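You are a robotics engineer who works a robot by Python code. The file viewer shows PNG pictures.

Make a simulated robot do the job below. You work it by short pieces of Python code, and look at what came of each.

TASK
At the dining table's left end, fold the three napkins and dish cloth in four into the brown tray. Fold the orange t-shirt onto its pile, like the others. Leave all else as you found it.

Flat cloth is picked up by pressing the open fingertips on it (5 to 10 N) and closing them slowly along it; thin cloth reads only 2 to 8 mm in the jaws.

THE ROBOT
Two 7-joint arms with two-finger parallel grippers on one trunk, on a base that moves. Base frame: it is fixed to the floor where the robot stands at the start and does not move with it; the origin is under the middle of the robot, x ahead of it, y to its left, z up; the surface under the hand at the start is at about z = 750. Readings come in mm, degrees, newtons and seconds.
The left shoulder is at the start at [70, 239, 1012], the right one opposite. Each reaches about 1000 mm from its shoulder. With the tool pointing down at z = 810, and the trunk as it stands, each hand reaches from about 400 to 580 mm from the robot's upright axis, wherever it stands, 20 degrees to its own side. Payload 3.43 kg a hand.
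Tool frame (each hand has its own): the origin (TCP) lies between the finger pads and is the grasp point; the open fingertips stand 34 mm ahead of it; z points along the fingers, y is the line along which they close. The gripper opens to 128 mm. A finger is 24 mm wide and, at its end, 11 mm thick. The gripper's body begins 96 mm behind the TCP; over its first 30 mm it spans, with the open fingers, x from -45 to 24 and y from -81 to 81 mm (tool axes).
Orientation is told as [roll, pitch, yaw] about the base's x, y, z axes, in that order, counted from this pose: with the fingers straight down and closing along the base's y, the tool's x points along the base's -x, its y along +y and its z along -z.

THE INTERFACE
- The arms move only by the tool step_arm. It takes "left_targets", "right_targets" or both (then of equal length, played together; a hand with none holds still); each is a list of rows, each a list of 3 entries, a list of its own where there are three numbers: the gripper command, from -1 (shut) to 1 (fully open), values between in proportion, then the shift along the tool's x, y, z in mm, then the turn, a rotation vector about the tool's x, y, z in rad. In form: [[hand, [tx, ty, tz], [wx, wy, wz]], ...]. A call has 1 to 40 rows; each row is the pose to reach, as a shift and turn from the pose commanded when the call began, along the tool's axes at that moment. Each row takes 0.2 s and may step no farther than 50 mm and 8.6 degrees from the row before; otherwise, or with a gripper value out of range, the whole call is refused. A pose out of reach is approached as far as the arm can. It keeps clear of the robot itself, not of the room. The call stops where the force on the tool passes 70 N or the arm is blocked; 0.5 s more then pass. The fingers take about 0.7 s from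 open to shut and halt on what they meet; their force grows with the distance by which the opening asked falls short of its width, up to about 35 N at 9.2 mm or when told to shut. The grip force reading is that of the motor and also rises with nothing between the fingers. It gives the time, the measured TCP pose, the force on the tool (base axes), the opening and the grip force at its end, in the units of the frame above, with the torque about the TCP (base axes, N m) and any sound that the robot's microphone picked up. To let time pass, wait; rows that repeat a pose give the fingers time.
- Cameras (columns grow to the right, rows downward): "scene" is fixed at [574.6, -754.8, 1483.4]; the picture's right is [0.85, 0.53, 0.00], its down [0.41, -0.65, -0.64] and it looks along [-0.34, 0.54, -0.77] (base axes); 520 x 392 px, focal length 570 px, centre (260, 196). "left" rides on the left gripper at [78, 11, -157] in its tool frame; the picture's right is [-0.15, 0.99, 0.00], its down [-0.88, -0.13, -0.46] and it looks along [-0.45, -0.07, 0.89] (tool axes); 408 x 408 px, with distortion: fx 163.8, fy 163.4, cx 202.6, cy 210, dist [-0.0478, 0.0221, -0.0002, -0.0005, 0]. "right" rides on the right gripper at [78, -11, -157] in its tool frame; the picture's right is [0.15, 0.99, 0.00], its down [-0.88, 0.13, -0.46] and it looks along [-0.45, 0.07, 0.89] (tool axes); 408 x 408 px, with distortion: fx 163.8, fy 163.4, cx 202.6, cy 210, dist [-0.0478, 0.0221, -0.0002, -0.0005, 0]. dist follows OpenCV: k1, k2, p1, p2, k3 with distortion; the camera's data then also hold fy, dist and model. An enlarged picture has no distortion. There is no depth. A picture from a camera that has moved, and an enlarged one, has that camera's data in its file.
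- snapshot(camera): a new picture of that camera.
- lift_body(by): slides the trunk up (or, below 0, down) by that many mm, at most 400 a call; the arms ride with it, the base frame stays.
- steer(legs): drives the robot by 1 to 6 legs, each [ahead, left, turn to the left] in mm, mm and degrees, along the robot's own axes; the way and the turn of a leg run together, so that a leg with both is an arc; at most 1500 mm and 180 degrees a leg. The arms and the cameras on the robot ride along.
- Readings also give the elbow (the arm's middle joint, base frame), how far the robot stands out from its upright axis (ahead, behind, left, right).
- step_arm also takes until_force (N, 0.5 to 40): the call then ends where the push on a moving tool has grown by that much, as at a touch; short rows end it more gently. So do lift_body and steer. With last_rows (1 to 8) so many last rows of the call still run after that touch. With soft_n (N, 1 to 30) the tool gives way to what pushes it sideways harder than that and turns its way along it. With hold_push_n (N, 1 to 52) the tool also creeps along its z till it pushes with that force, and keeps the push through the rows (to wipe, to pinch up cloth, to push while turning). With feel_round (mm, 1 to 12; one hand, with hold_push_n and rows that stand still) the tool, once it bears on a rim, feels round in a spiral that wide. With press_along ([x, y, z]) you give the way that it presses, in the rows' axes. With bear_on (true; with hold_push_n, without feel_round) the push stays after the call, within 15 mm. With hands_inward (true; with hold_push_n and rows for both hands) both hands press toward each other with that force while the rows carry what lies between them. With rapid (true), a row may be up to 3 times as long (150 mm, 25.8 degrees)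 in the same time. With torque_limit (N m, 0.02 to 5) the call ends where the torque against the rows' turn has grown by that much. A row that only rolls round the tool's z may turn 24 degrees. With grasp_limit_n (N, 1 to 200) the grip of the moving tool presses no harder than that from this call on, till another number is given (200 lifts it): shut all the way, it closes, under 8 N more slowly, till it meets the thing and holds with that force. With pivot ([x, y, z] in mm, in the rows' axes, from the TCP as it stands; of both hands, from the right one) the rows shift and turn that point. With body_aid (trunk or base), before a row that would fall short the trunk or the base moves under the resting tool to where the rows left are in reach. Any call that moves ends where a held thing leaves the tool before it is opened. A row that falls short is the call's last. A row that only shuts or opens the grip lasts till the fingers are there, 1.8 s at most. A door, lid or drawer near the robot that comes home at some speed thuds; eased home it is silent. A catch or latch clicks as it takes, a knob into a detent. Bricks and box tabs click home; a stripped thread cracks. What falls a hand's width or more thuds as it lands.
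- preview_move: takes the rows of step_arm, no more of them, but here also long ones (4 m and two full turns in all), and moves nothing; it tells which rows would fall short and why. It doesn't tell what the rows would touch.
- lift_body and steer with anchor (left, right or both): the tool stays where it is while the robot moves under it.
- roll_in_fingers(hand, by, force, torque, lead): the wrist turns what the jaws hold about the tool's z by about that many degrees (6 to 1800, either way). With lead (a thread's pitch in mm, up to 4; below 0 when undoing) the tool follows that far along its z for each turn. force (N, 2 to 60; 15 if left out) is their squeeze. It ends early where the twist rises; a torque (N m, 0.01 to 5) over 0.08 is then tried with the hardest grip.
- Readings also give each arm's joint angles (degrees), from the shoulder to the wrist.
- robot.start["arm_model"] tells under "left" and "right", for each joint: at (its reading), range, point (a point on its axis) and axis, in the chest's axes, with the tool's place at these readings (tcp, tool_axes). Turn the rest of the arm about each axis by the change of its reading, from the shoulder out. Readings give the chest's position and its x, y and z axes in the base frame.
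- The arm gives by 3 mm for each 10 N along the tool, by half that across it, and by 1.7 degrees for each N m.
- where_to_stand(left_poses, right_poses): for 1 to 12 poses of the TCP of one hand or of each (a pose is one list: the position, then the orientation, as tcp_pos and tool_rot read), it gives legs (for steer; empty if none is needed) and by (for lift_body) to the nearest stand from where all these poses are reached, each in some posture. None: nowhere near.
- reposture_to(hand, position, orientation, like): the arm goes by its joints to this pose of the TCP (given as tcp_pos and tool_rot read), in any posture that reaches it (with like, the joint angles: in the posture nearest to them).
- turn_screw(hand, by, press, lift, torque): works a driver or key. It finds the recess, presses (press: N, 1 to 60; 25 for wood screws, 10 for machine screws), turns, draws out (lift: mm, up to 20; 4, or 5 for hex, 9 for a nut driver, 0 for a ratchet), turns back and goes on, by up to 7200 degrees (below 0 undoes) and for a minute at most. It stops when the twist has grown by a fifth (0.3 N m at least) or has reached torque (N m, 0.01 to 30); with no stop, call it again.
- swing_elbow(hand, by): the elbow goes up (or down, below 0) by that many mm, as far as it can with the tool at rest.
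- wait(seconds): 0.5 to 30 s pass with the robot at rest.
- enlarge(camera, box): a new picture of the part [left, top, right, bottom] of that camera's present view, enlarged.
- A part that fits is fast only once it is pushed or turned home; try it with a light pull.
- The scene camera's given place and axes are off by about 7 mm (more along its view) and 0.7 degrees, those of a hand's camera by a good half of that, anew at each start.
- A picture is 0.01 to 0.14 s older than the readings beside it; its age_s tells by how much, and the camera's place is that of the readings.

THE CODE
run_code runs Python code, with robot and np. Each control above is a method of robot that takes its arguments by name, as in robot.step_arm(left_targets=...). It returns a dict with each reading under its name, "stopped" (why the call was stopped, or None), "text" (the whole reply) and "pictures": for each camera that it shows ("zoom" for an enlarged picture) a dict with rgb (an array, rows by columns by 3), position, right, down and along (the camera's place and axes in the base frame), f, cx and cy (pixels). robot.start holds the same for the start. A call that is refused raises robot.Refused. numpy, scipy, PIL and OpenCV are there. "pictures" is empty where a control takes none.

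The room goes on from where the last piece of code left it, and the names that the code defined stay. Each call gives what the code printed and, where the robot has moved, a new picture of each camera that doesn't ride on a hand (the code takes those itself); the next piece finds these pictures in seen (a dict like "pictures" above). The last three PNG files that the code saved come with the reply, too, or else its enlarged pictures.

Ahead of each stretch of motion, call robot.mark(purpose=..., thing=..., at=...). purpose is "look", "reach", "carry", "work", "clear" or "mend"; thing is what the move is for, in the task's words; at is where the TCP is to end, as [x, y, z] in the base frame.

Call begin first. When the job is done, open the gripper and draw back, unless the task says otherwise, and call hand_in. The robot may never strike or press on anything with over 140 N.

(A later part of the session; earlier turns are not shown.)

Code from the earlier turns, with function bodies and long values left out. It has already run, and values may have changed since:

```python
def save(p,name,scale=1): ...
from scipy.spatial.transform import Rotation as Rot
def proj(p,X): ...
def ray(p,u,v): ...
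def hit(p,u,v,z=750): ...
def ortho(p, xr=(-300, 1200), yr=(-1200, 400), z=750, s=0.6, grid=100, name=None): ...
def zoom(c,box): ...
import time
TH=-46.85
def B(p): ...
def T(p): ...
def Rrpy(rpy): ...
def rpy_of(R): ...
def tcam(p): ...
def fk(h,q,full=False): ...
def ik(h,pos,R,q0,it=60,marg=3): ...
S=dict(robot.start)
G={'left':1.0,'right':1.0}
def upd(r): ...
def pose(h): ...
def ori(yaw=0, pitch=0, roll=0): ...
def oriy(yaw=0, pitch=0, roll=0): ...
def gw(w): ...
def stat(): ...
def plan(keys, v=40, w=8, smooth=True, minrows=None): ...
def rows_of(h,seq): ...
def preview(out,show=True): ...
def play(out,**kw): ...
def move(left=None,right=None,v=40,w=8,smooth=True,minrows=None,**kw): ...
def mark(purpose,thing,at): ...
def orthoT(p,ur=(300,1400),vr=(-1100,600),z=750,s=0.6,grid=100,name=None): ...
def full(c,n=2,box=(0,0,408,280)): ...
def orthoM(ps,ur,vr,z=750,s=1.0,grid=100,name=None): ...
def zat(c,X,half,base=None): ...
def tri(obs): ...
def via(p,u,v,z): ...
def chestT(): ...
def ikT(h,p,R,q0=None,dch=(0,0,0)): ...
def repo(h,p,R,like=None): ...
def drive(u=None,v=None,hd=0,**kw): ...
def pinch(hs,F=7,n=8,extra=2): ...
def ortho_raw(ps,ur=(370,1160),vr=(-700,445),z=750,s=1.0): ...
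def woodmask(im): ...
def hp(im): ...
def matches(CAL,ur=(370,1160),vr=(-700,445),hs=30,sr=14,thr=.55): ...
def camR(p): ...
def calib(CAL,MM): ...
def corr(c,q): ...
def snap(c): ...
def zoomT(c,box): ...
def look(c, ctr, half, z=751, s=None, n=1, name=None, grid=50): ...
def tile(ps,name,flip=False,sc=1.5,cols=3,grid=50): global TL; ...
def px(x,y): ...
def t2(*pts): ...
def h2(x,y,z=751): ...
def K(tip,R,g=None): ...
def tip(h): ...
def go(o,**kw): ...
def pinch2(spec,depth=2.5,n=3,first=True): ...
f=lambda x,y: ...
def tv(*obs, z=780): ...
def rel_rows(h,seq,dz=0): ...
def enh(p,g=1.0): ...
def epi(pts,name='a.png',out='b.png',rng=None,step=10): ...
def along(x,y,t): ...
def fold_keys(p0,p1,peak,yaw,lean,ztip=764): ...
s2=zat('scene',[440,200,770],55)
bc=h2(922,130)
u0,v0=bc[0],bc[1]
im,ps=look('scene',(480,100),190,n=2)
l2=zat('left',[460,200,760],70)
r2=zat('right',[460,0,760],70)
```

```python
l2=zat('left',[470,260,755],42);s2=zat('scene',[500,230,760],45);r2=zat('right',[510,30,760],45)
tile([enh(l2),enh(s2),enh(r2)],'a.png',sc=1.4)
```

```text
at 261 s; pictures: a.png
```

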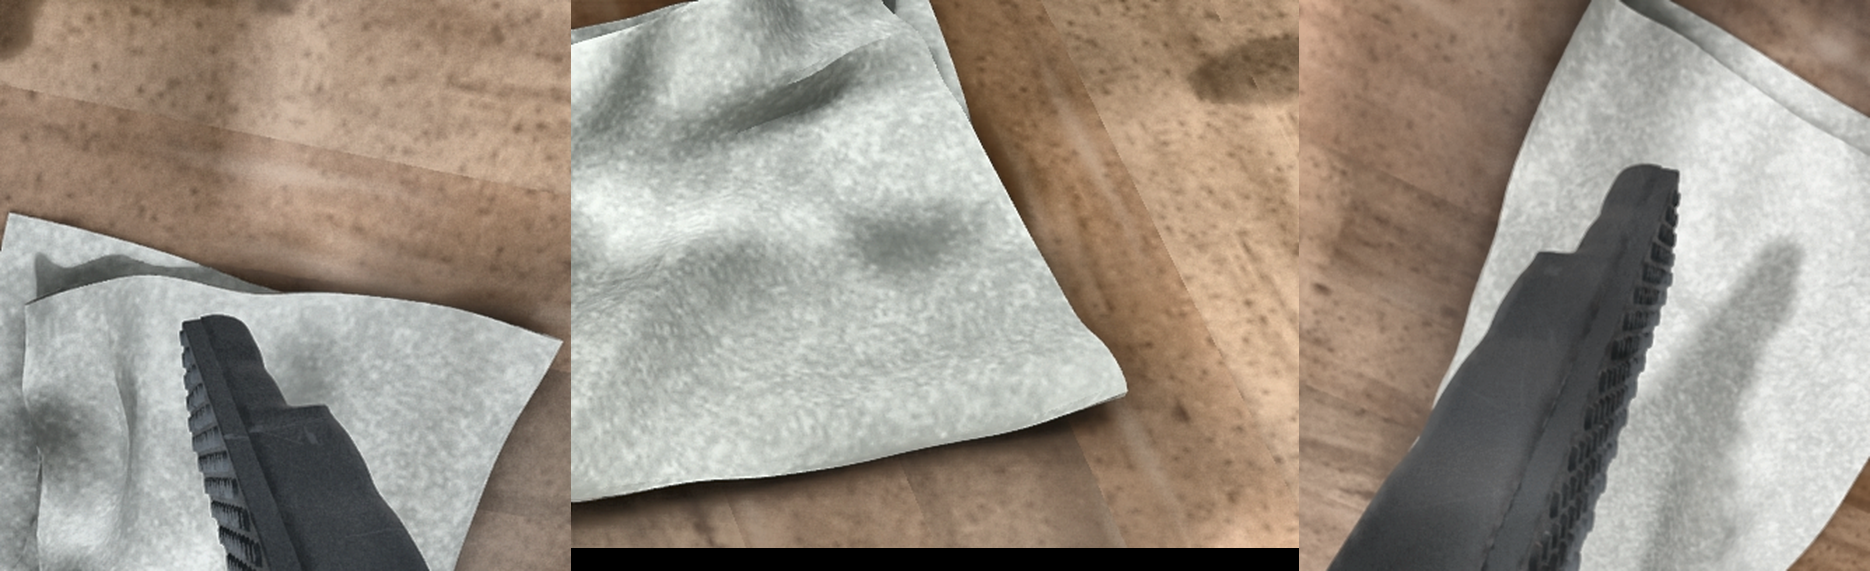

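```python
print(t2((562,341),(1127,392)), t2((27,303),(893,-8)))
l2=zat('left',[500,200,755],60);s2=zat('scene',[480,100,760],130)
tile([enh(l2),enh(s2,.7)],'a.png',sc=1.8)
```

```text
(array([541. , 263.3, 760.8]), [1.0, 1.0]) (array([407.8, 248.2, 758.8]), [3.4, 3.4])
at 261 s; pictures: a.png
```

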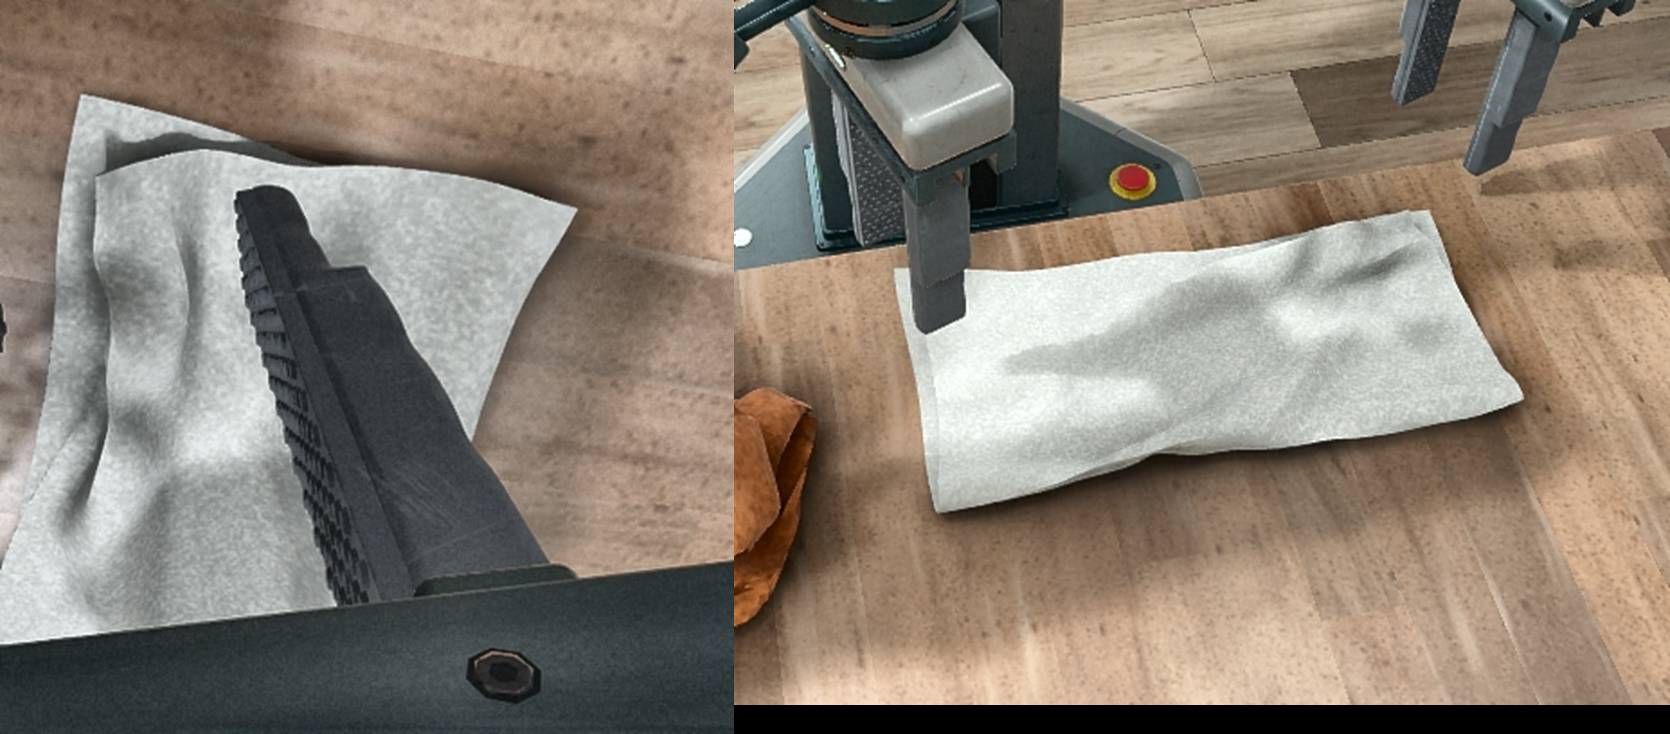

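```python
def ik_at(h,tipp,R,stand,chz,q0=None):
    A=Rot.from_euler('z',stand[2],degrees=True).as_matrix();c=np.array([stand[0],stand[1],chz])+A@[3.5,-1.9,0]
    p=K(tipp,R)[0];q,ok=ik(h,A.T@(p-c),A.T@R,q0 if q0 is not None else ([90,30,-90,70,90,-85,-30]),it=200)
    return q.round().astype(int).tolist(),ok
for ch in(1175,1294):
  for pt in(0,10):
    for uu in(1064,1105):
        print(ch,pt,uu,ik_at('left',[uu,370,770],Rot.from_euler('y',-pt,degrees=True).as_matrix()@oriy(-90,12),(360,-10,14),ch),ik_at('right',[uu,272,770],Rot.from_euler('y',-pt,degrees=True).as_matrix()@oriy(90,12),(360,-10,14),ch))
RL=oriy(0,12);RR=oriy(180,12)
o=plan({'left':[K([415,170,825],oriy(-30,10),gw(50)),K([428,101,785],RL,gw(50)),K([428,101,752],RL)],'right':[K([520,20,840],oriy(150,8),gw(50)),K([518,101,785],RR,gw(50)),K([518,101,752],RR)]},v=25)
preview(o);
```

```text
1175 0 1064 ([78, 21, -88, 45, 96, -79, -82], True) ([78, -5, -90, 41, 88, -71, -31], True)
1175 0 1105 ([79, 6, -87, 14, 98, -81, -98], False) ([78, -14, -86, 15, 89, -72, -48], False)
1175 10 1064 ([77, 29, -88, 62, 90, -68, -74], True) ([79, -1, -94, 56, 77, -66, -17], True)
1175 10 1105 ([77, 22, -86, 47, 92, -69, -82], True) ([78, -5, -92, 42, 80, -65, -29], True)
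1294 0 1064 ([69, 10, -87, 21, 96, -72, -96], True) ([68, -15, -89, 16, 87, -63, -47], False)
1294 0 1105 ([74, 11, -108, 25, 114, -64, -94], False) ([67, -11, -79, 21, 76, -63, -45], False)
1294 10 1064 ([68, 23, -88, 49, 90, -60, -83], True) ([69, -6, -96, 41, 74, -57, -25], True)
1294 10 1105 ([69, 12, -85, 25, 94, -62, -97], True) ([68, -19, -90, 8, 83, -55, -50], False)
preview: every row is in reach
at 261 s; pictures: scene
```

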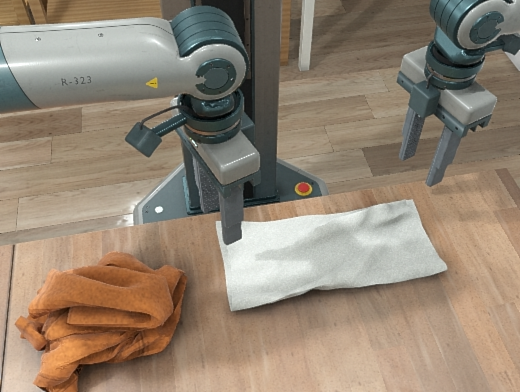

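```python
mark('reach','white napkin',[428,101,787])
go(plan({'left':[K([415,170,825],oriy(-30,10),gw(50)),K([429,101,780],RL,gw(50))],'right':[K([520,20,840],oriy(150,8),gw(50)),K([519,101,780],RR,gw(50))]},v=30))
r=pinch2({'left':(429,101,754,RL,50),'right':(519,101,754,RR,50)},n=3,depth=2.8);stat()
l2=zat('left',[420,101,760],60);r2=zat('right',[530,101,760],60)
tile([enh(l2),enh(r2)],'a.png',sc=1.4)
```

```text
left tcp [422. 101. 787.] tip [429. 101. 754.] rpy [ -0. -12.  -0.] w 10.5 gf 32.2 F [0.  1.8 7.8] q [39, 30, -83, 125, 30, -98, 87] elb [341. 437. 995.]
right tcp [526. 101. 787.] tip [519. 101. 753.] rpy [  0. -12. 180.] w 2.4 gf 35.5 F [-1.1 -0.5  5.2] q [68, 2, -103, 78, 83, -75, -101] elb [ 494. -210. 1131.]
robot [29. 10.] 0.5 chest z 1295.0 t 271.4 stopped None
at 271 s; pictures: scene, a.png
```

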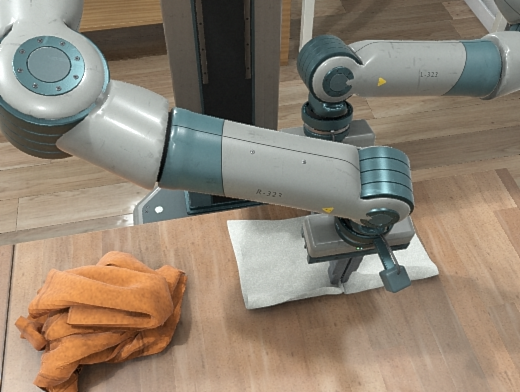

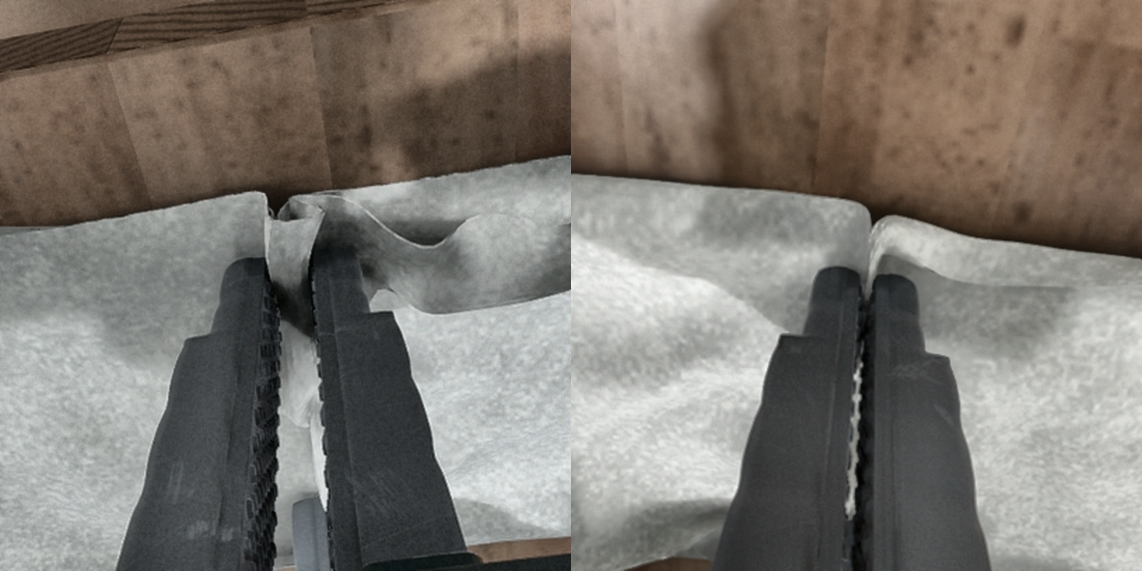

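```python
def pair(c,ang,half=45,lean=12,pitch=0):
    # c: centre between the tips; ang: heading from the left tip to the right tip
    d=np.array([np.cos(np.radians(ang)),np.sin(np.radians(ang)),0]);c=np.array(c,float)
    Ry=Rot.from_euler('y',-pitch,degrees=True).as_matrix()
    return K(c-half*d,Ry@oriy(ang,lean)),K(c+half*d,Ry@oriy(ang+180,lean))
def pairkeys(lst,**kw):
    ks=[pair(*a,**kw) if len(a)==2 else pair(a[0],a[1],pitch=a[2],**kw) for a in lst]
    return {'left':[k[0] for k in ks],'right':[k[1] for k in ks]}
mark('work','white napkin',[560,146,1080])
go(plan(pairkeys([([474,101,775],0),([485,101,860],0),([510,101,935],-10),([540,101,1000],-50),([560,101,1050],-90)]),v=[12,22,22,22,22],w=7));stat();time.sleep(2)
l2=zat('left',[560,146,980],60);s2=zat('scene',[560,101,980],110);r2=zat('right',[560,56,980],60)
tile([enh(l2),enh(s2),enh(r2)],'a.png',sc=1.4)
```

```text
left tcp [ 561.  153. 1081.] tip [ 561.  145. 1047.] rpy [  0. -12. -90.] w 9.9 gf 30.6 F [-0.4  0.3  0.3] q [82, 41, -75, 117, 91, -89, -15] elb [ 436.  512. 1250.]
right tcp [ 562.   49. 1081.] tip [ 562.   56. 1048.] rpy [  0. -12.  90.] w 2.4 gf 34.8 F [-1.1 -0.  -1.1] q [93, 20, -90, 107, 93, -78, -2] elb [ 512. -337. 1311.]
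robot [29. 10.] 0.5 chest z 1291.5 t 276.3 stopped None
at 277 s; pictures: scene, a.png
```

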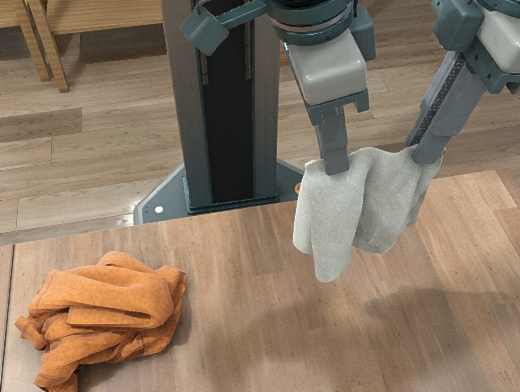

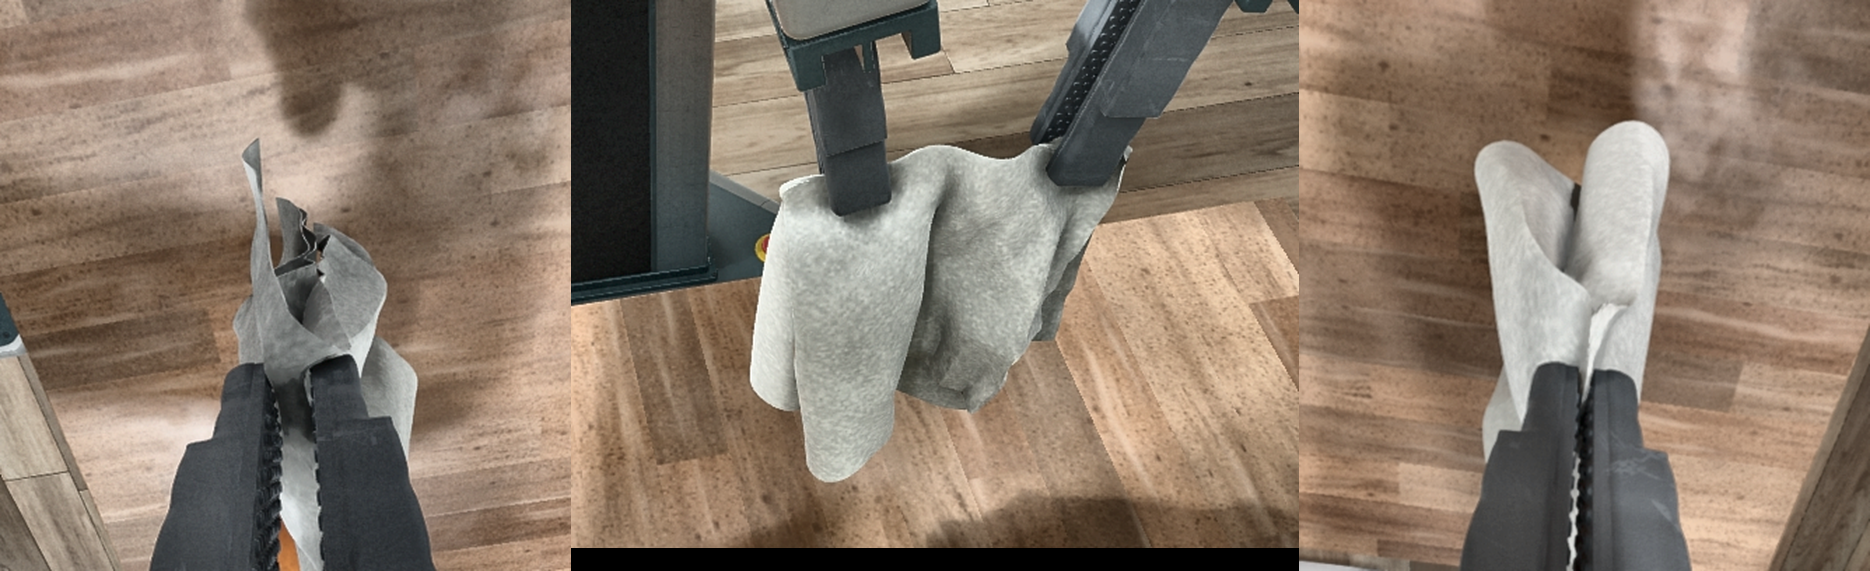

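```python
go(plan(pairkeys([([565,101,1050],-90)],half=54,lean=10),v=6,w=2));stat();time.sleep(1)
l2=zat('left',[560,146,980],60);s2=zat('scene',[560,101,980],110);r2=zat('right',[560,56,980],60)
tile([enh(l2),enh(s2),enh(r2)],'a.png',sc=1.4)
```

```text
left tcp [ 566.  158. 1083.] tip [ 565.  152. 1050.] rpy [ -0. -10. -90.] w 9.9 gf 30.3 F [-0.6 -7.9 -0.3] q [82, 40, -76, 116, 92, -91, -16] elb [ 438.  509. 1254.]
right tcp [ 564.   44. 1084.] tip [ 564.   50. 1051.] rpy [ -0. -10.  90.] w 2.4 gf 34.7 F [-1.8  8.6 -0.4] q [93, 20, -90, 107, 94, -80, -2] elb [ 512. -336. 1317.]
robot [29. 10.] 0.5 chest z 1291.6 t 278.0 stopped None
at 279 s; pictures: scene, a.png
```

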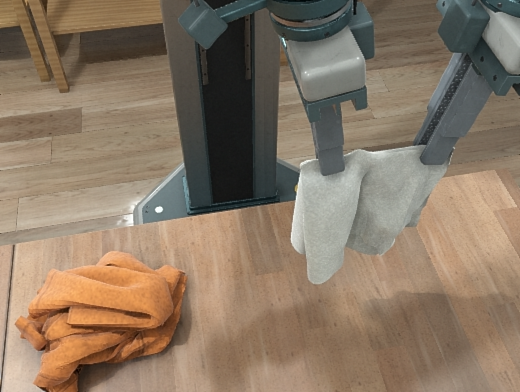

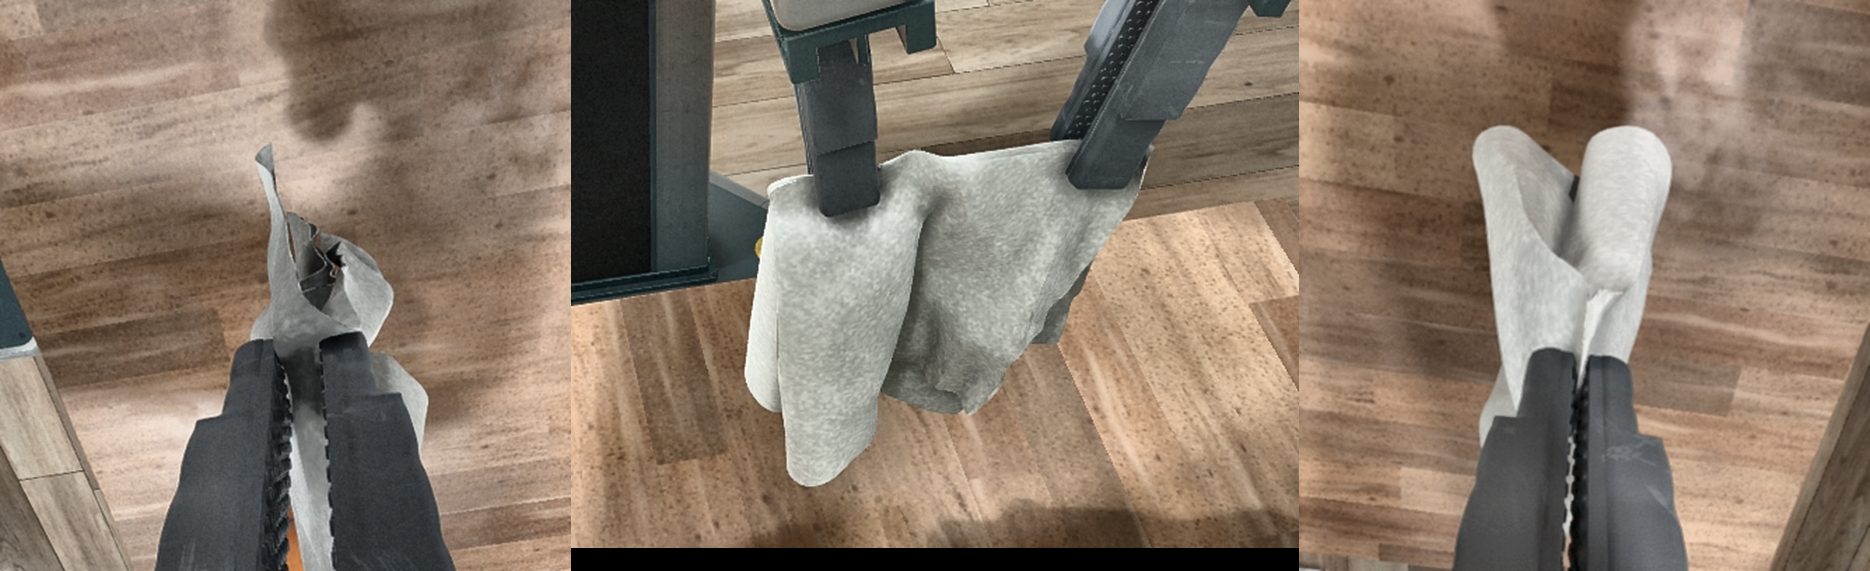

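```python
mark('carry','white napkin',[835,366,1000])
go(plan(pairkeys([([568,205,1090],-104)],half=48,lean=11),v=22,w=5))
r=upd(robot.lift_body(by=-120))
r=drive(355,-12,14);stat()
l2=zat('left',[1000,321,770],70);r2=zat('right',[1000,321,770],70)
tile([l2,r2],'a.png',sc=1.4)
```

```text
left tcp [ 818.  405. 1006.] tip [818. 399. 973.] rpy [  0. -10. -90.] w 9.9 gf 30.9 F [ 0.1 -3.3 -0.5] q [85, 50, -73, 110, 99, -96, -44] elb [ 560.  653. 1159.]
right tcp [ 820.  292. 1003.] tip [820. 299. 970.] rpy [  0. -11.  90.] w 2.4 gf 35.2 F [-1.2  3.4 -0.6] q [97, 5, -89, 98, 94, -81, 18] elb [ 885.  -85. 1228.]
robot [343.  25.] 14.6 chest z 1175.5 t 285.8 stopped None
at 287 s; pictures: scene, a.png
```

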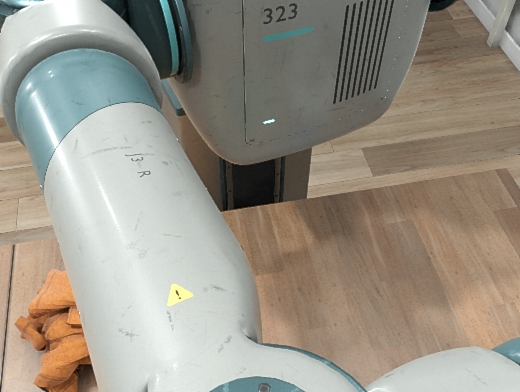

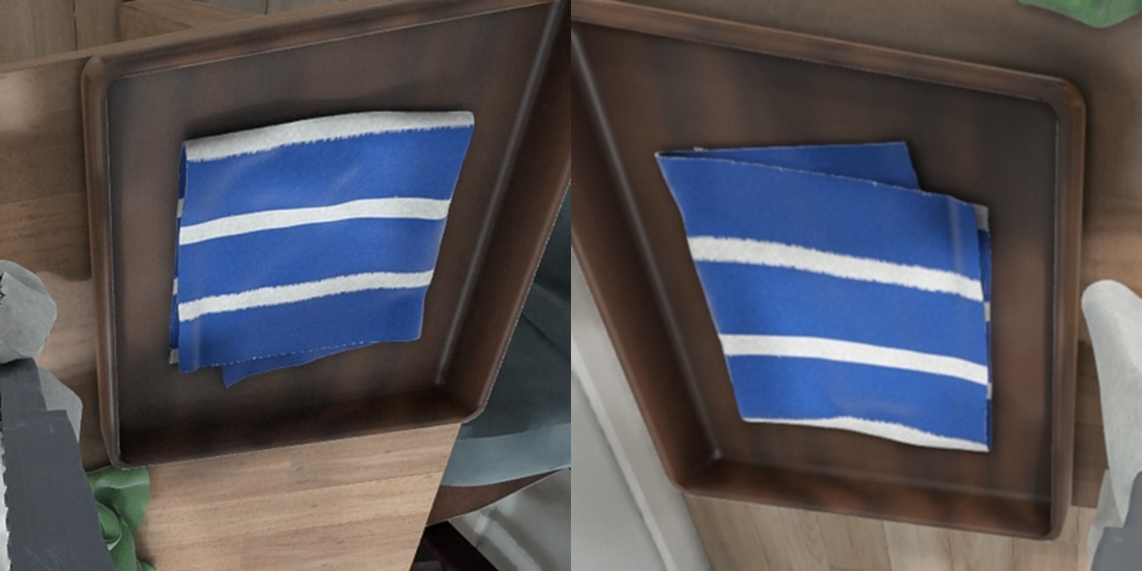

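```python
def drive(u,v,hd=0,**kw):
    x,y,a=S['robot x, y, heading'];cur=T([x,y,0]);turn=TH+hd-a
    d=B([u-cur[0],v-cur[1],0]);d=Rot.from_euler('z',-a-turn/2,degrees=True).apply(d)/np.sinc(turn/360)
    r=upd(robot.steer(legs=[[float(d[0]),float(d[1]),float(turn)]],**kw))
    if r['stopped']:print('STOPPED',r['stopped'])
    return r
mark('carry','white napkin',[1058,378,810])
go(plan(pairkeys([([825,332,935],-90,0),([850,330,905],-90,0),([915,330,890],-90,0),([975,330,860],-90,0),([1020,330,823],-90,0),([1050,330,790],-90,0),([1060,330,777],-90,0)],half=48,lean=11),v=[20,14,17,17,17,15,9]));stat()
l2=zat('left',[1010,330,770],80);r2=zat('right',[1010,330,770],80)
tile([enh(l2),enh(r2)],'a.png',sc=1.8)
```

```text
left tcp [1062.  385.  809.] tip [1062.  379.  775.] rpy [  0. -11. -90.] w 9.9 gf 30.7 F [-0.3  0.7  0.4] q [76, 16, -78, 45, 85, -83, -78] elb [ 723.  470. 1078.]
right tcp [1061.  276.  810.] tip [1061.  282.  776.] rpy [ -0. -11.  90.] w 2.4 gf 35.3 F [-1.1 -1.7 -0.1] q [80, 1, -92, 48, 89, -72, -29] elb [ 872.  -51. 1098.]
robot [344.  25.] 14.6 chest z 1175.2 t 293.2 stopped None
at 293 s; pictures: scene, a.png
```

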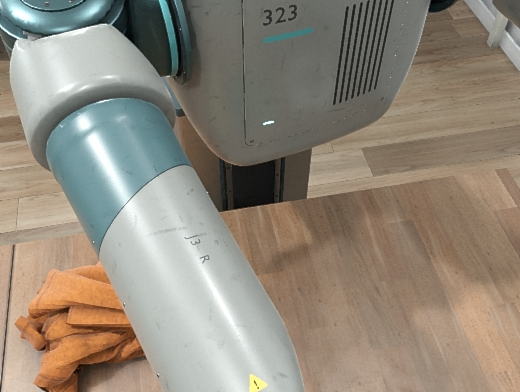

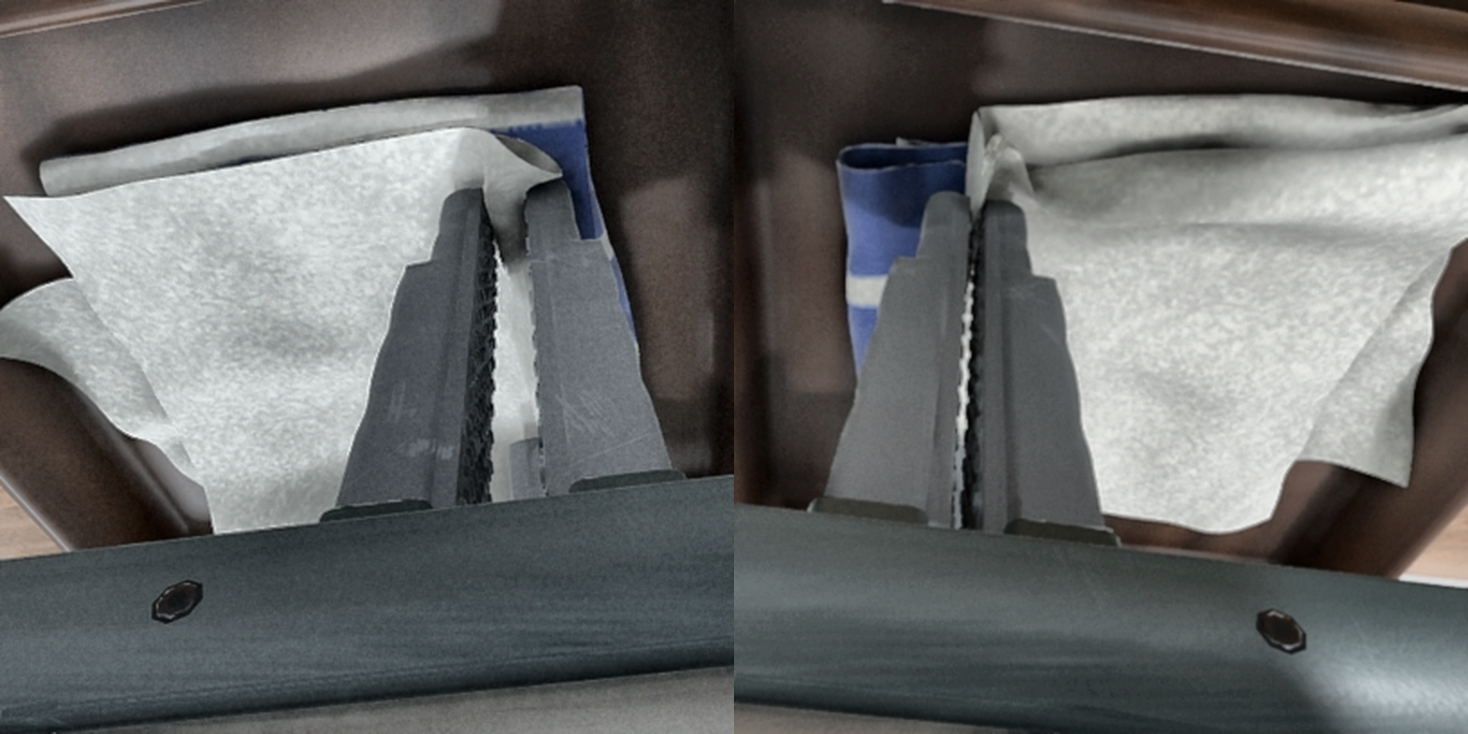

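```python
mark('clear','white napkin',[1010,400,920])
def pk(c,ang,half,lean,pitch,g):
    a,b=pair(c,ang,half,lean,pitch);return (a[0],a[1],g),(b[0],b[1],g)
ks=[pk([1071,330,776],-90,48,11,3,-1),pk([1071,330,777],-90,48,11,4,gw(26)),pk([1085,330,772],-90,48,11,8,gw(26)),pk([1099,330,776],-90,48,11,10,gw(24)),pk([1085,330,830],-90,55,11,8,gw(50)),pk([1010,330,890],-90,80,14,0,gw(110))]
go(plan({'left':[k[0] for k in ks],'right':[k[1] for k in ks]},v=[8,8,10,10,25,30],minrows=[1,3,1,1,1,1]));stat()
im,ps=look('left',(1008,321),130,z=768,n=2);im2,ps2=look('right',(1008,321),130,z=768,n=2)
tile([enh({'rgb':np.array(im)},.6),enh({'rgb':np.array(im2)},.6)],'a.png',sc=1)
```

```text
left tcp [1010.  419.  923.] tip [1010.  410.  890.] rpy [ -0. -14. -90.] w 110.4 gf 0.1 F [-0.2  0.7  0.1] q [80, 29, -74, 65, 91, -92, -70] elb [ 677.  552. 1124.]
right tcp [1010.  242.  923.] tip [1010.  250.  890.] rpy [  0. -14.  90.] w 110.1 gf 0.0 F [-0.5 -1.1 -1.3] q [88, 13, -90, 75, 91, -76, -14] elb [ 898. -137. 1163.]
robot [344.  25.] 14.6 chest z 1179.1 t 297.6 stopped None
at 298 s; pictures: scene, a.png
```

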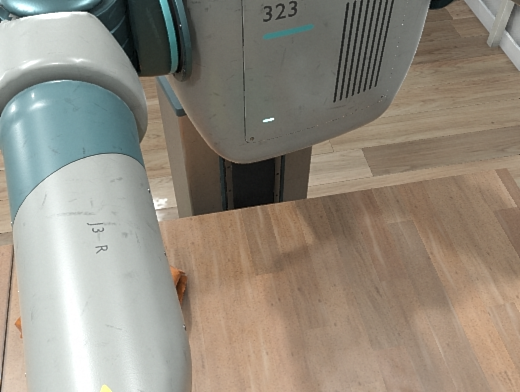

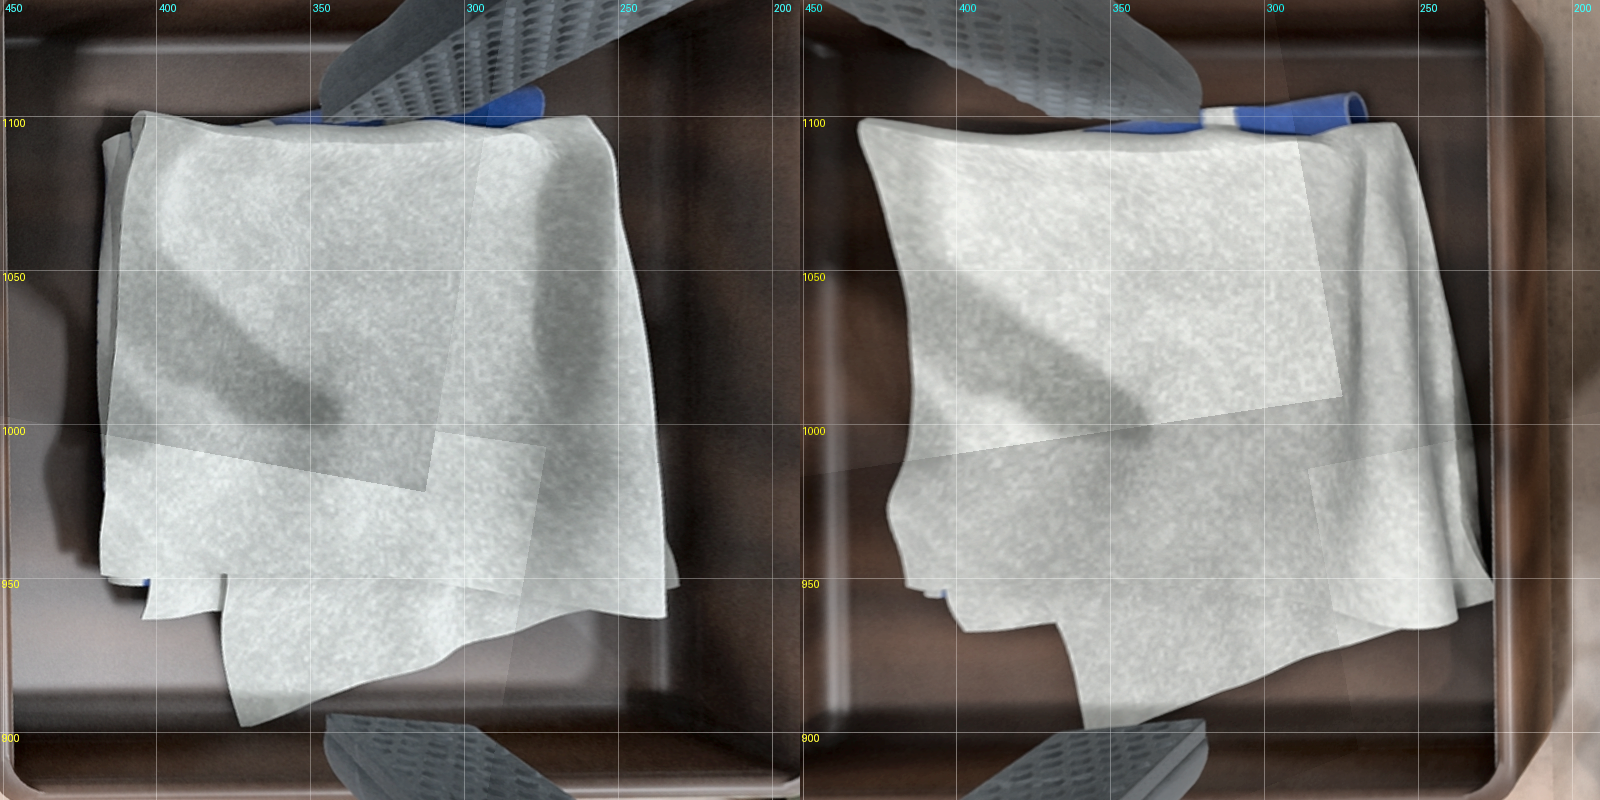

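```python
print(tv((ps,902,372),(ps2,896,356),z=768),tv((ps,935,378.5),(ps2,935,368),z=768),tv((ps,937,405),(ps2,933,397),z=768),tv((ps,928,301),(ps2,926,283),z=768))
l2=zat('left',[920,360,760],40);r2=zat('right',[920,350,760],40)
tile([enh(l2),enh(r2)],'a.png',sc=1.6)
```

```text
(array([894. , 364.6, 756.2]), [2.8, 2.8]) (array([932.8, 374.4, 760.5]), [0.0, 0.0]) (array([933.3, 402.1, 762.1]), [1.9, 1.9]) (array([922.7, 290. , 754.9]), [0.9, 0.9])
at 298 s; pictures: a.png
```

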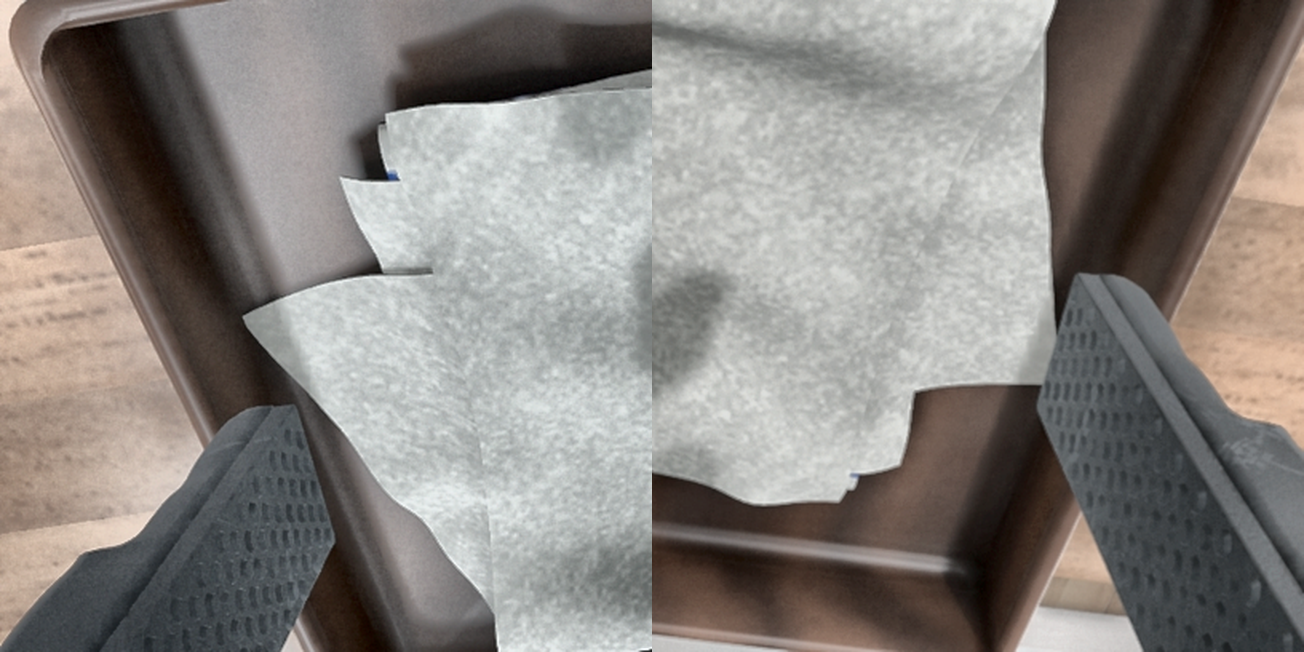

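```python
Rw=oriy(10,0,-0.4)
mark('mend','white napkin',[915,348,790])
go(plan({'left':[K([940,370,850],oriy(-30,4),gw(60)),K([915,348,810],Rw,gw(34)),K([915,348,768],Rw,gw(34))],
         'right':[K([920,130,920],oriy(90,15),gw(80)),K([850,0,950],oriy(95,25),gw(70)),K([830,-40,960],oriy(100,30),gw(70))]},v=[35,30,16],w=8.4))
t0=T(S['left_torque']);f0=T(S['left_force'])
r=move(left=[K([915,348,750],Rw)],v=4,until_force=4);stat()
print(T(S['left_torque'])-t0,T(S['left_force'])-f0)
l2=zat('left',[915,348,757],45);tile([enh(l2)],'a.png',sc=1.4)
```

```text
STOPPED: stopped in row 5 (left hand): the force on the tool changed by as much as was asked; the commanded pose now lies on the row's line, as far along as the tool got
left tcp [915. 348. 792.] tip [915. 347. 758.] rpy [-0.  0. 10.] w 34.2 gf 0.0 F [-0.6  0.5  0.8] q [70, 32, -82, 92, 73, -87, 55] elb [ 649.  562. 1052.]
right tcp [833. -57. 989.] tip [830. -40. 959.] rpy [  0. -30. 100.] w 70.2 gf 0.0 F [-1.8 -0.9 -1. ] q [87, 66, -83, 132, 102, -66, -21] elb [ 763. -500. 1169.]
robot [344.  25.] 14.6 chest z 1175.3 t 304.1 stopped stopped in row 5 (left hand): the force on the tool changed by as much as was asked; the commanded pose now lies on the row's line, as far along as the tool got
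[ 0.02872608 -0.01322166  0.01      ] [-0.07752208  0.20973871  0.4       ]
at 304 s; pictures: scene, a.png
```

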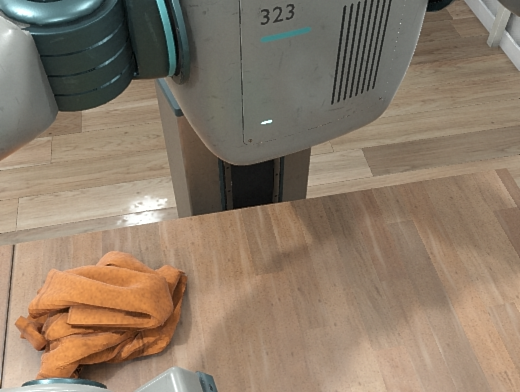

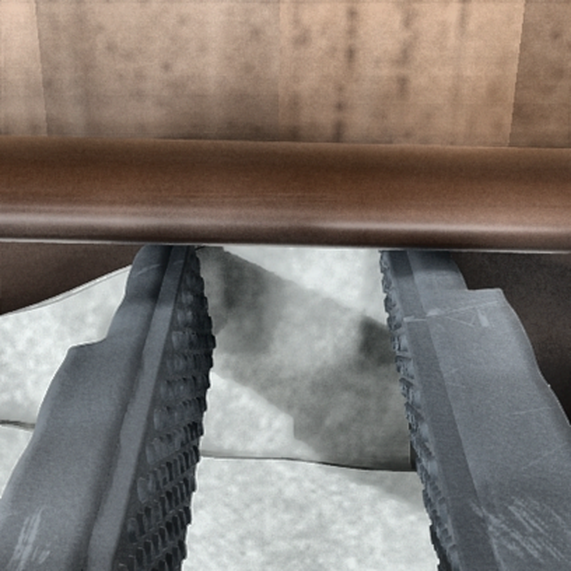

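```python
def close_here(hs,depth=3.0,n=2):
    kw={}
    for h in hs:
        w=S[h+'_width'];R=pose(h)[1];dn=R.T@np.array([0,0,-1.])
        kw[h+'_targets']=[[G[h],(dn*depth).tolist(),[0,0,0]]]+[[gw(w+(12.5-w)*(i+1)/n),(dn*(depth+.1*i)).tolist(),[0,0,0]] for i in range(n)]+[[-1,(dn*depth).tolist(),[0,0,0]]]
    r=upd(robot.step_arm(**kw))
    for h in hs:G[h]=-1
    return r
close_here(['left']);stat()
l2=zat('left',[915,348,757],45);tile([enh(l2)],'a.png',sc=1.4)
```

```text
left tcp [915. 348. 791.] tip [915. 347. 757.] rpy [-0. -0. 10.] w 1.8 gf 34.8 F [-0.4 -0.7  6.4] q [70, 32, -82, 92, 73, -87, 55] elb [ 648.  563. 1052.]
right tcp [833. -57. 989.] tip [830. -41. 959.] rpy [  0. -30. 100.] w 70.2 gf 0.0 F [-1.5 -1.  -0.9] q [87, 66, -83, 132, 102, -66, -21] elb [ 763. -500. 1169.]
robot [344.  25.] 14.6 chest z 1175.5 t 305.5 stopped None
at 306 s; pictures: scene, a.png
```

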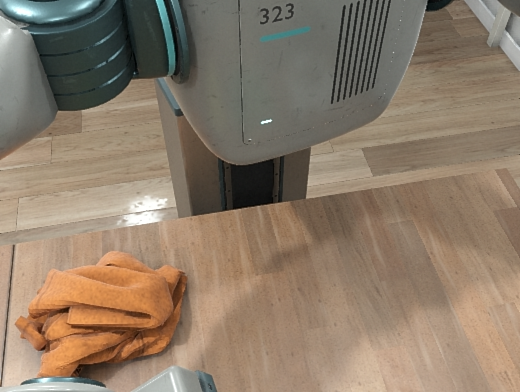

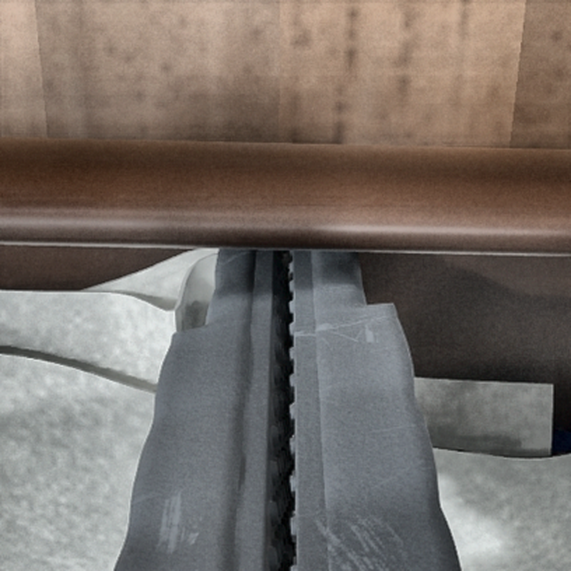

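```python
mark('mend','white napkin',[985,325,1240])
go(plan({'left':[K([918,346,790],ori(10)),K([960,335,900],ori(10)),K([990,325,1000],ori(10)),K([990,325,1085],ori(10))]},v=[14,26,26,24]));stat()
r=upd(robot.lift_body(by=125));stat()
l2=zat('left',[1000,325,800],70);tile([enh(l2)],'a.png',sc=1.4)
```

```text
left tcp [ 991.  325. 1116.] tip [ 991.  325. 1082.] rpy [ 0.  0. 10.] w 1.8 gf 34.9 F [-0.5  0.5 -0.6] q [103, 21, -85, 71, 99, -103, 48] elb [ 708.  498. 1273.]
right tcp [833. -57. 989.] tip [830. -40. 959.] rpy [  0. -30. 100.] w 70.2 gf 0.0 F [-1.2 -1.5 -0.7] q [87, 66, -83, 132, 102, -66, -21] elb [ 763. -500. 1170.]
robot [344.  25.] 14.6 chest z 1176.0 t 309.6 stopped None
left tcp [ 992.  324. 1240.] tip [ 991.  324. 1206.] rpy [ 0.  0. 10.] w 1.8 gf 35.2 F [-0.6  0.1 -0.5] q [103, 21, -85, 71, 99, -103, 48] elb [ 708.  498. 1398.]
right tcp [ 833.  -57. 1113.] tip [ 830.  -40. 1084.] rpy [  0. -30. 100.] w 70.2 gf 0.1 F [-0.9 -1.3 -1. ] q [87, 66, -83, 132, 102, -66, -21] elb [ 763. -500. 1294.]
robot [344.  25.] 14.6 chest z 1300.2 t 312.1 stopped None
at 313 s; pictures: scene, a.png
```

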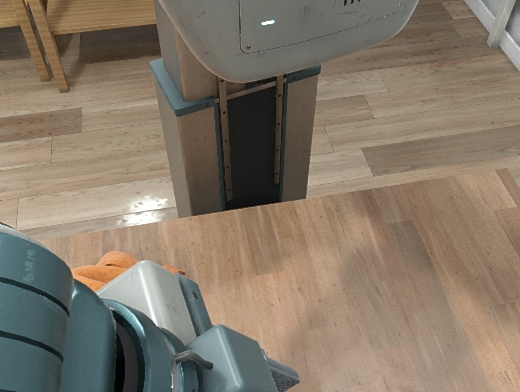

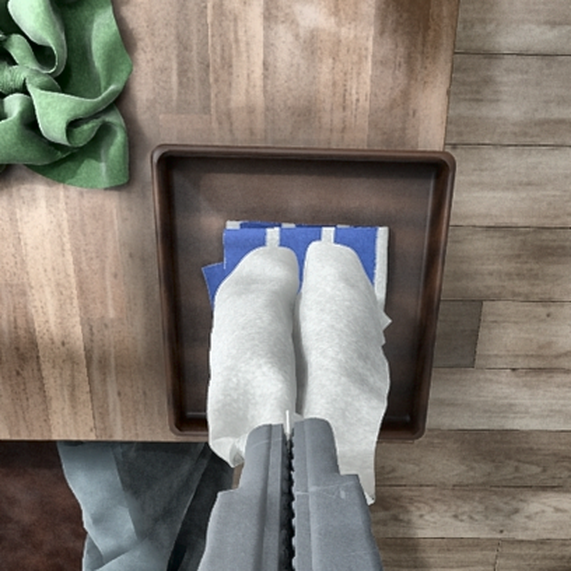

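```python
mark('mend','white napkin',[555,125,1250])
go(plan({'left':[K([960,315,1228],ori(10)),K([828,270,1228],ori(14))]},v=22))
r=drive(29,10,0)
go(plan({'left':[K([555,125,1215],ori(0))],'right':[([555,-75,990],oriy(90,48),gw(70))]},v=25,w=6));stat();time.sleep(2.5)
```

```text
left tcp [ 556.  125. 1248.] tip [ 556.  125. 1214.] rpy [ 0.  0. -0.] w 1.8 gf 35.4 F [-0.1 -0.1 -0.2] q [109, 31, -86, 108, 110, -98, 79] elb [ 455.  446. 1428.]
right tcp [556. -74. 989.] tip [556. -49. 966.] rpy [  0. -48.  90.] w 70.2 gf 0.1 F [-2.  -1.3 -1.8] q [68, 49, -84, 112, 102, -45, -42] elb [ 368. -530. 1189.]
robot [16. 18.] -0.9 chest z 1300.9 t 321.9 stopped None
at 322 s; pictures: scene
```

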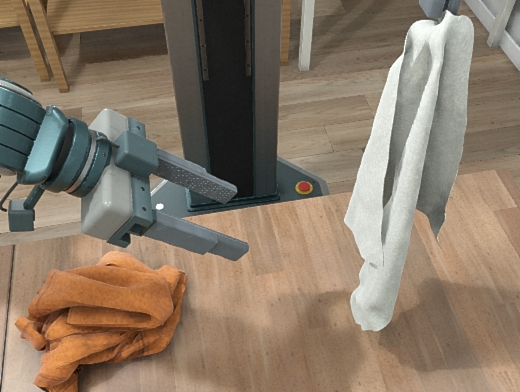

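```python
def hang_view(holder='left',other='right',dz=270,hs=(40,120,60)):
    c=tip(holder)-[0,0,dz]
    tile([enh(zat(holder,c,hs[0])),enh(zat('scene',c+[0,0,20],hs[1])),enh(zat(other,c,hs[2]))],'a.png',sc=1.4)
hang_view()
```

```text
at 323 s; pictures: a.png
```

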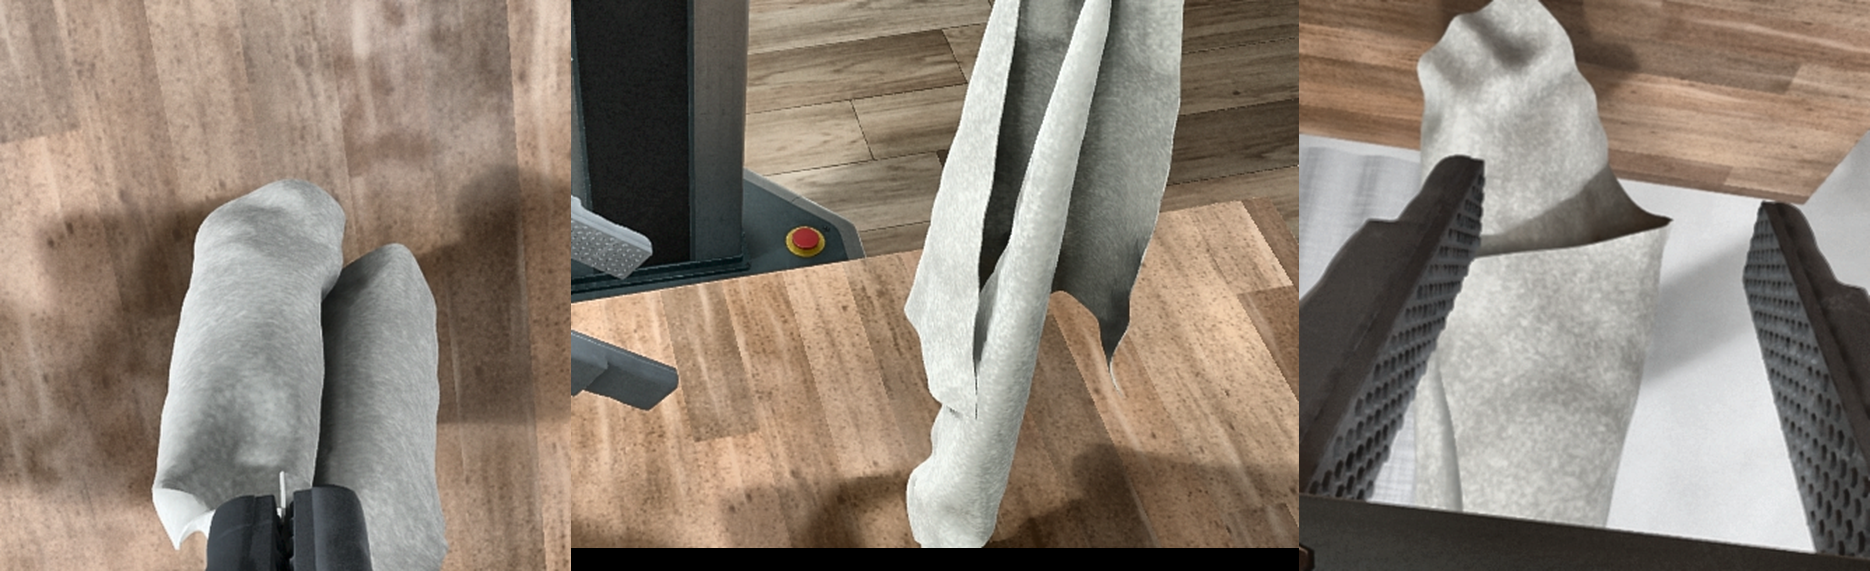

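```python
mark('reach','white napkin',[590,-60,960])
go(plan({'left':[K([545,125,1215],ori(-90))],'right':[K([585,-30,955],oriy(90,62),gw(44))]},v=25,w=5));stat();time.sleep(2.5)
```

```text
left tcp [ 546.  125. 1249.] tip [ 546.  125. 1215.] rpy [ -0.   0. -90.] w 1.8 gf 34.5 F [-0.4 -0.1 -0.6] q [106, 31, -81, 109, 109, -102, -8] elb [ 461.  445. 1409.]
right tcp [585. -61. 971.] tip [585. -30. 955.] rpy [ -0. -62.  90.] w 43.8 gf 0.1 F [-1.5 -0.6 -1. ] q [56, 46, -74, 101, 118, -42, -65] elb [ 353. -514. 1128.]
robot [16. 18.] -0.9 chest z 1300.3 t 327.6 stopped None
at 328 s; pictures: scene
```

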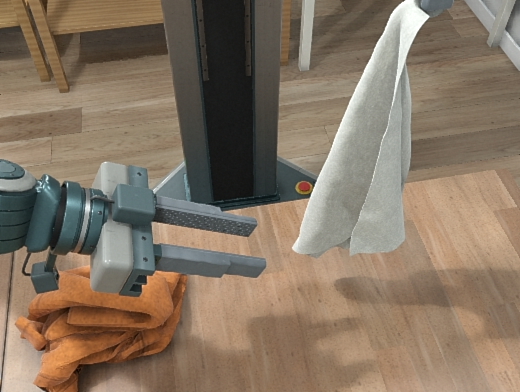

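```python
c=[585,80,940]
tile([enh(zat('left',c,35)),enh(zat('scene',c,90)),enh(zat('right',c,55))],'a.png',sc=1.4)
```

```text
at 330 s; pictures: a.png
```

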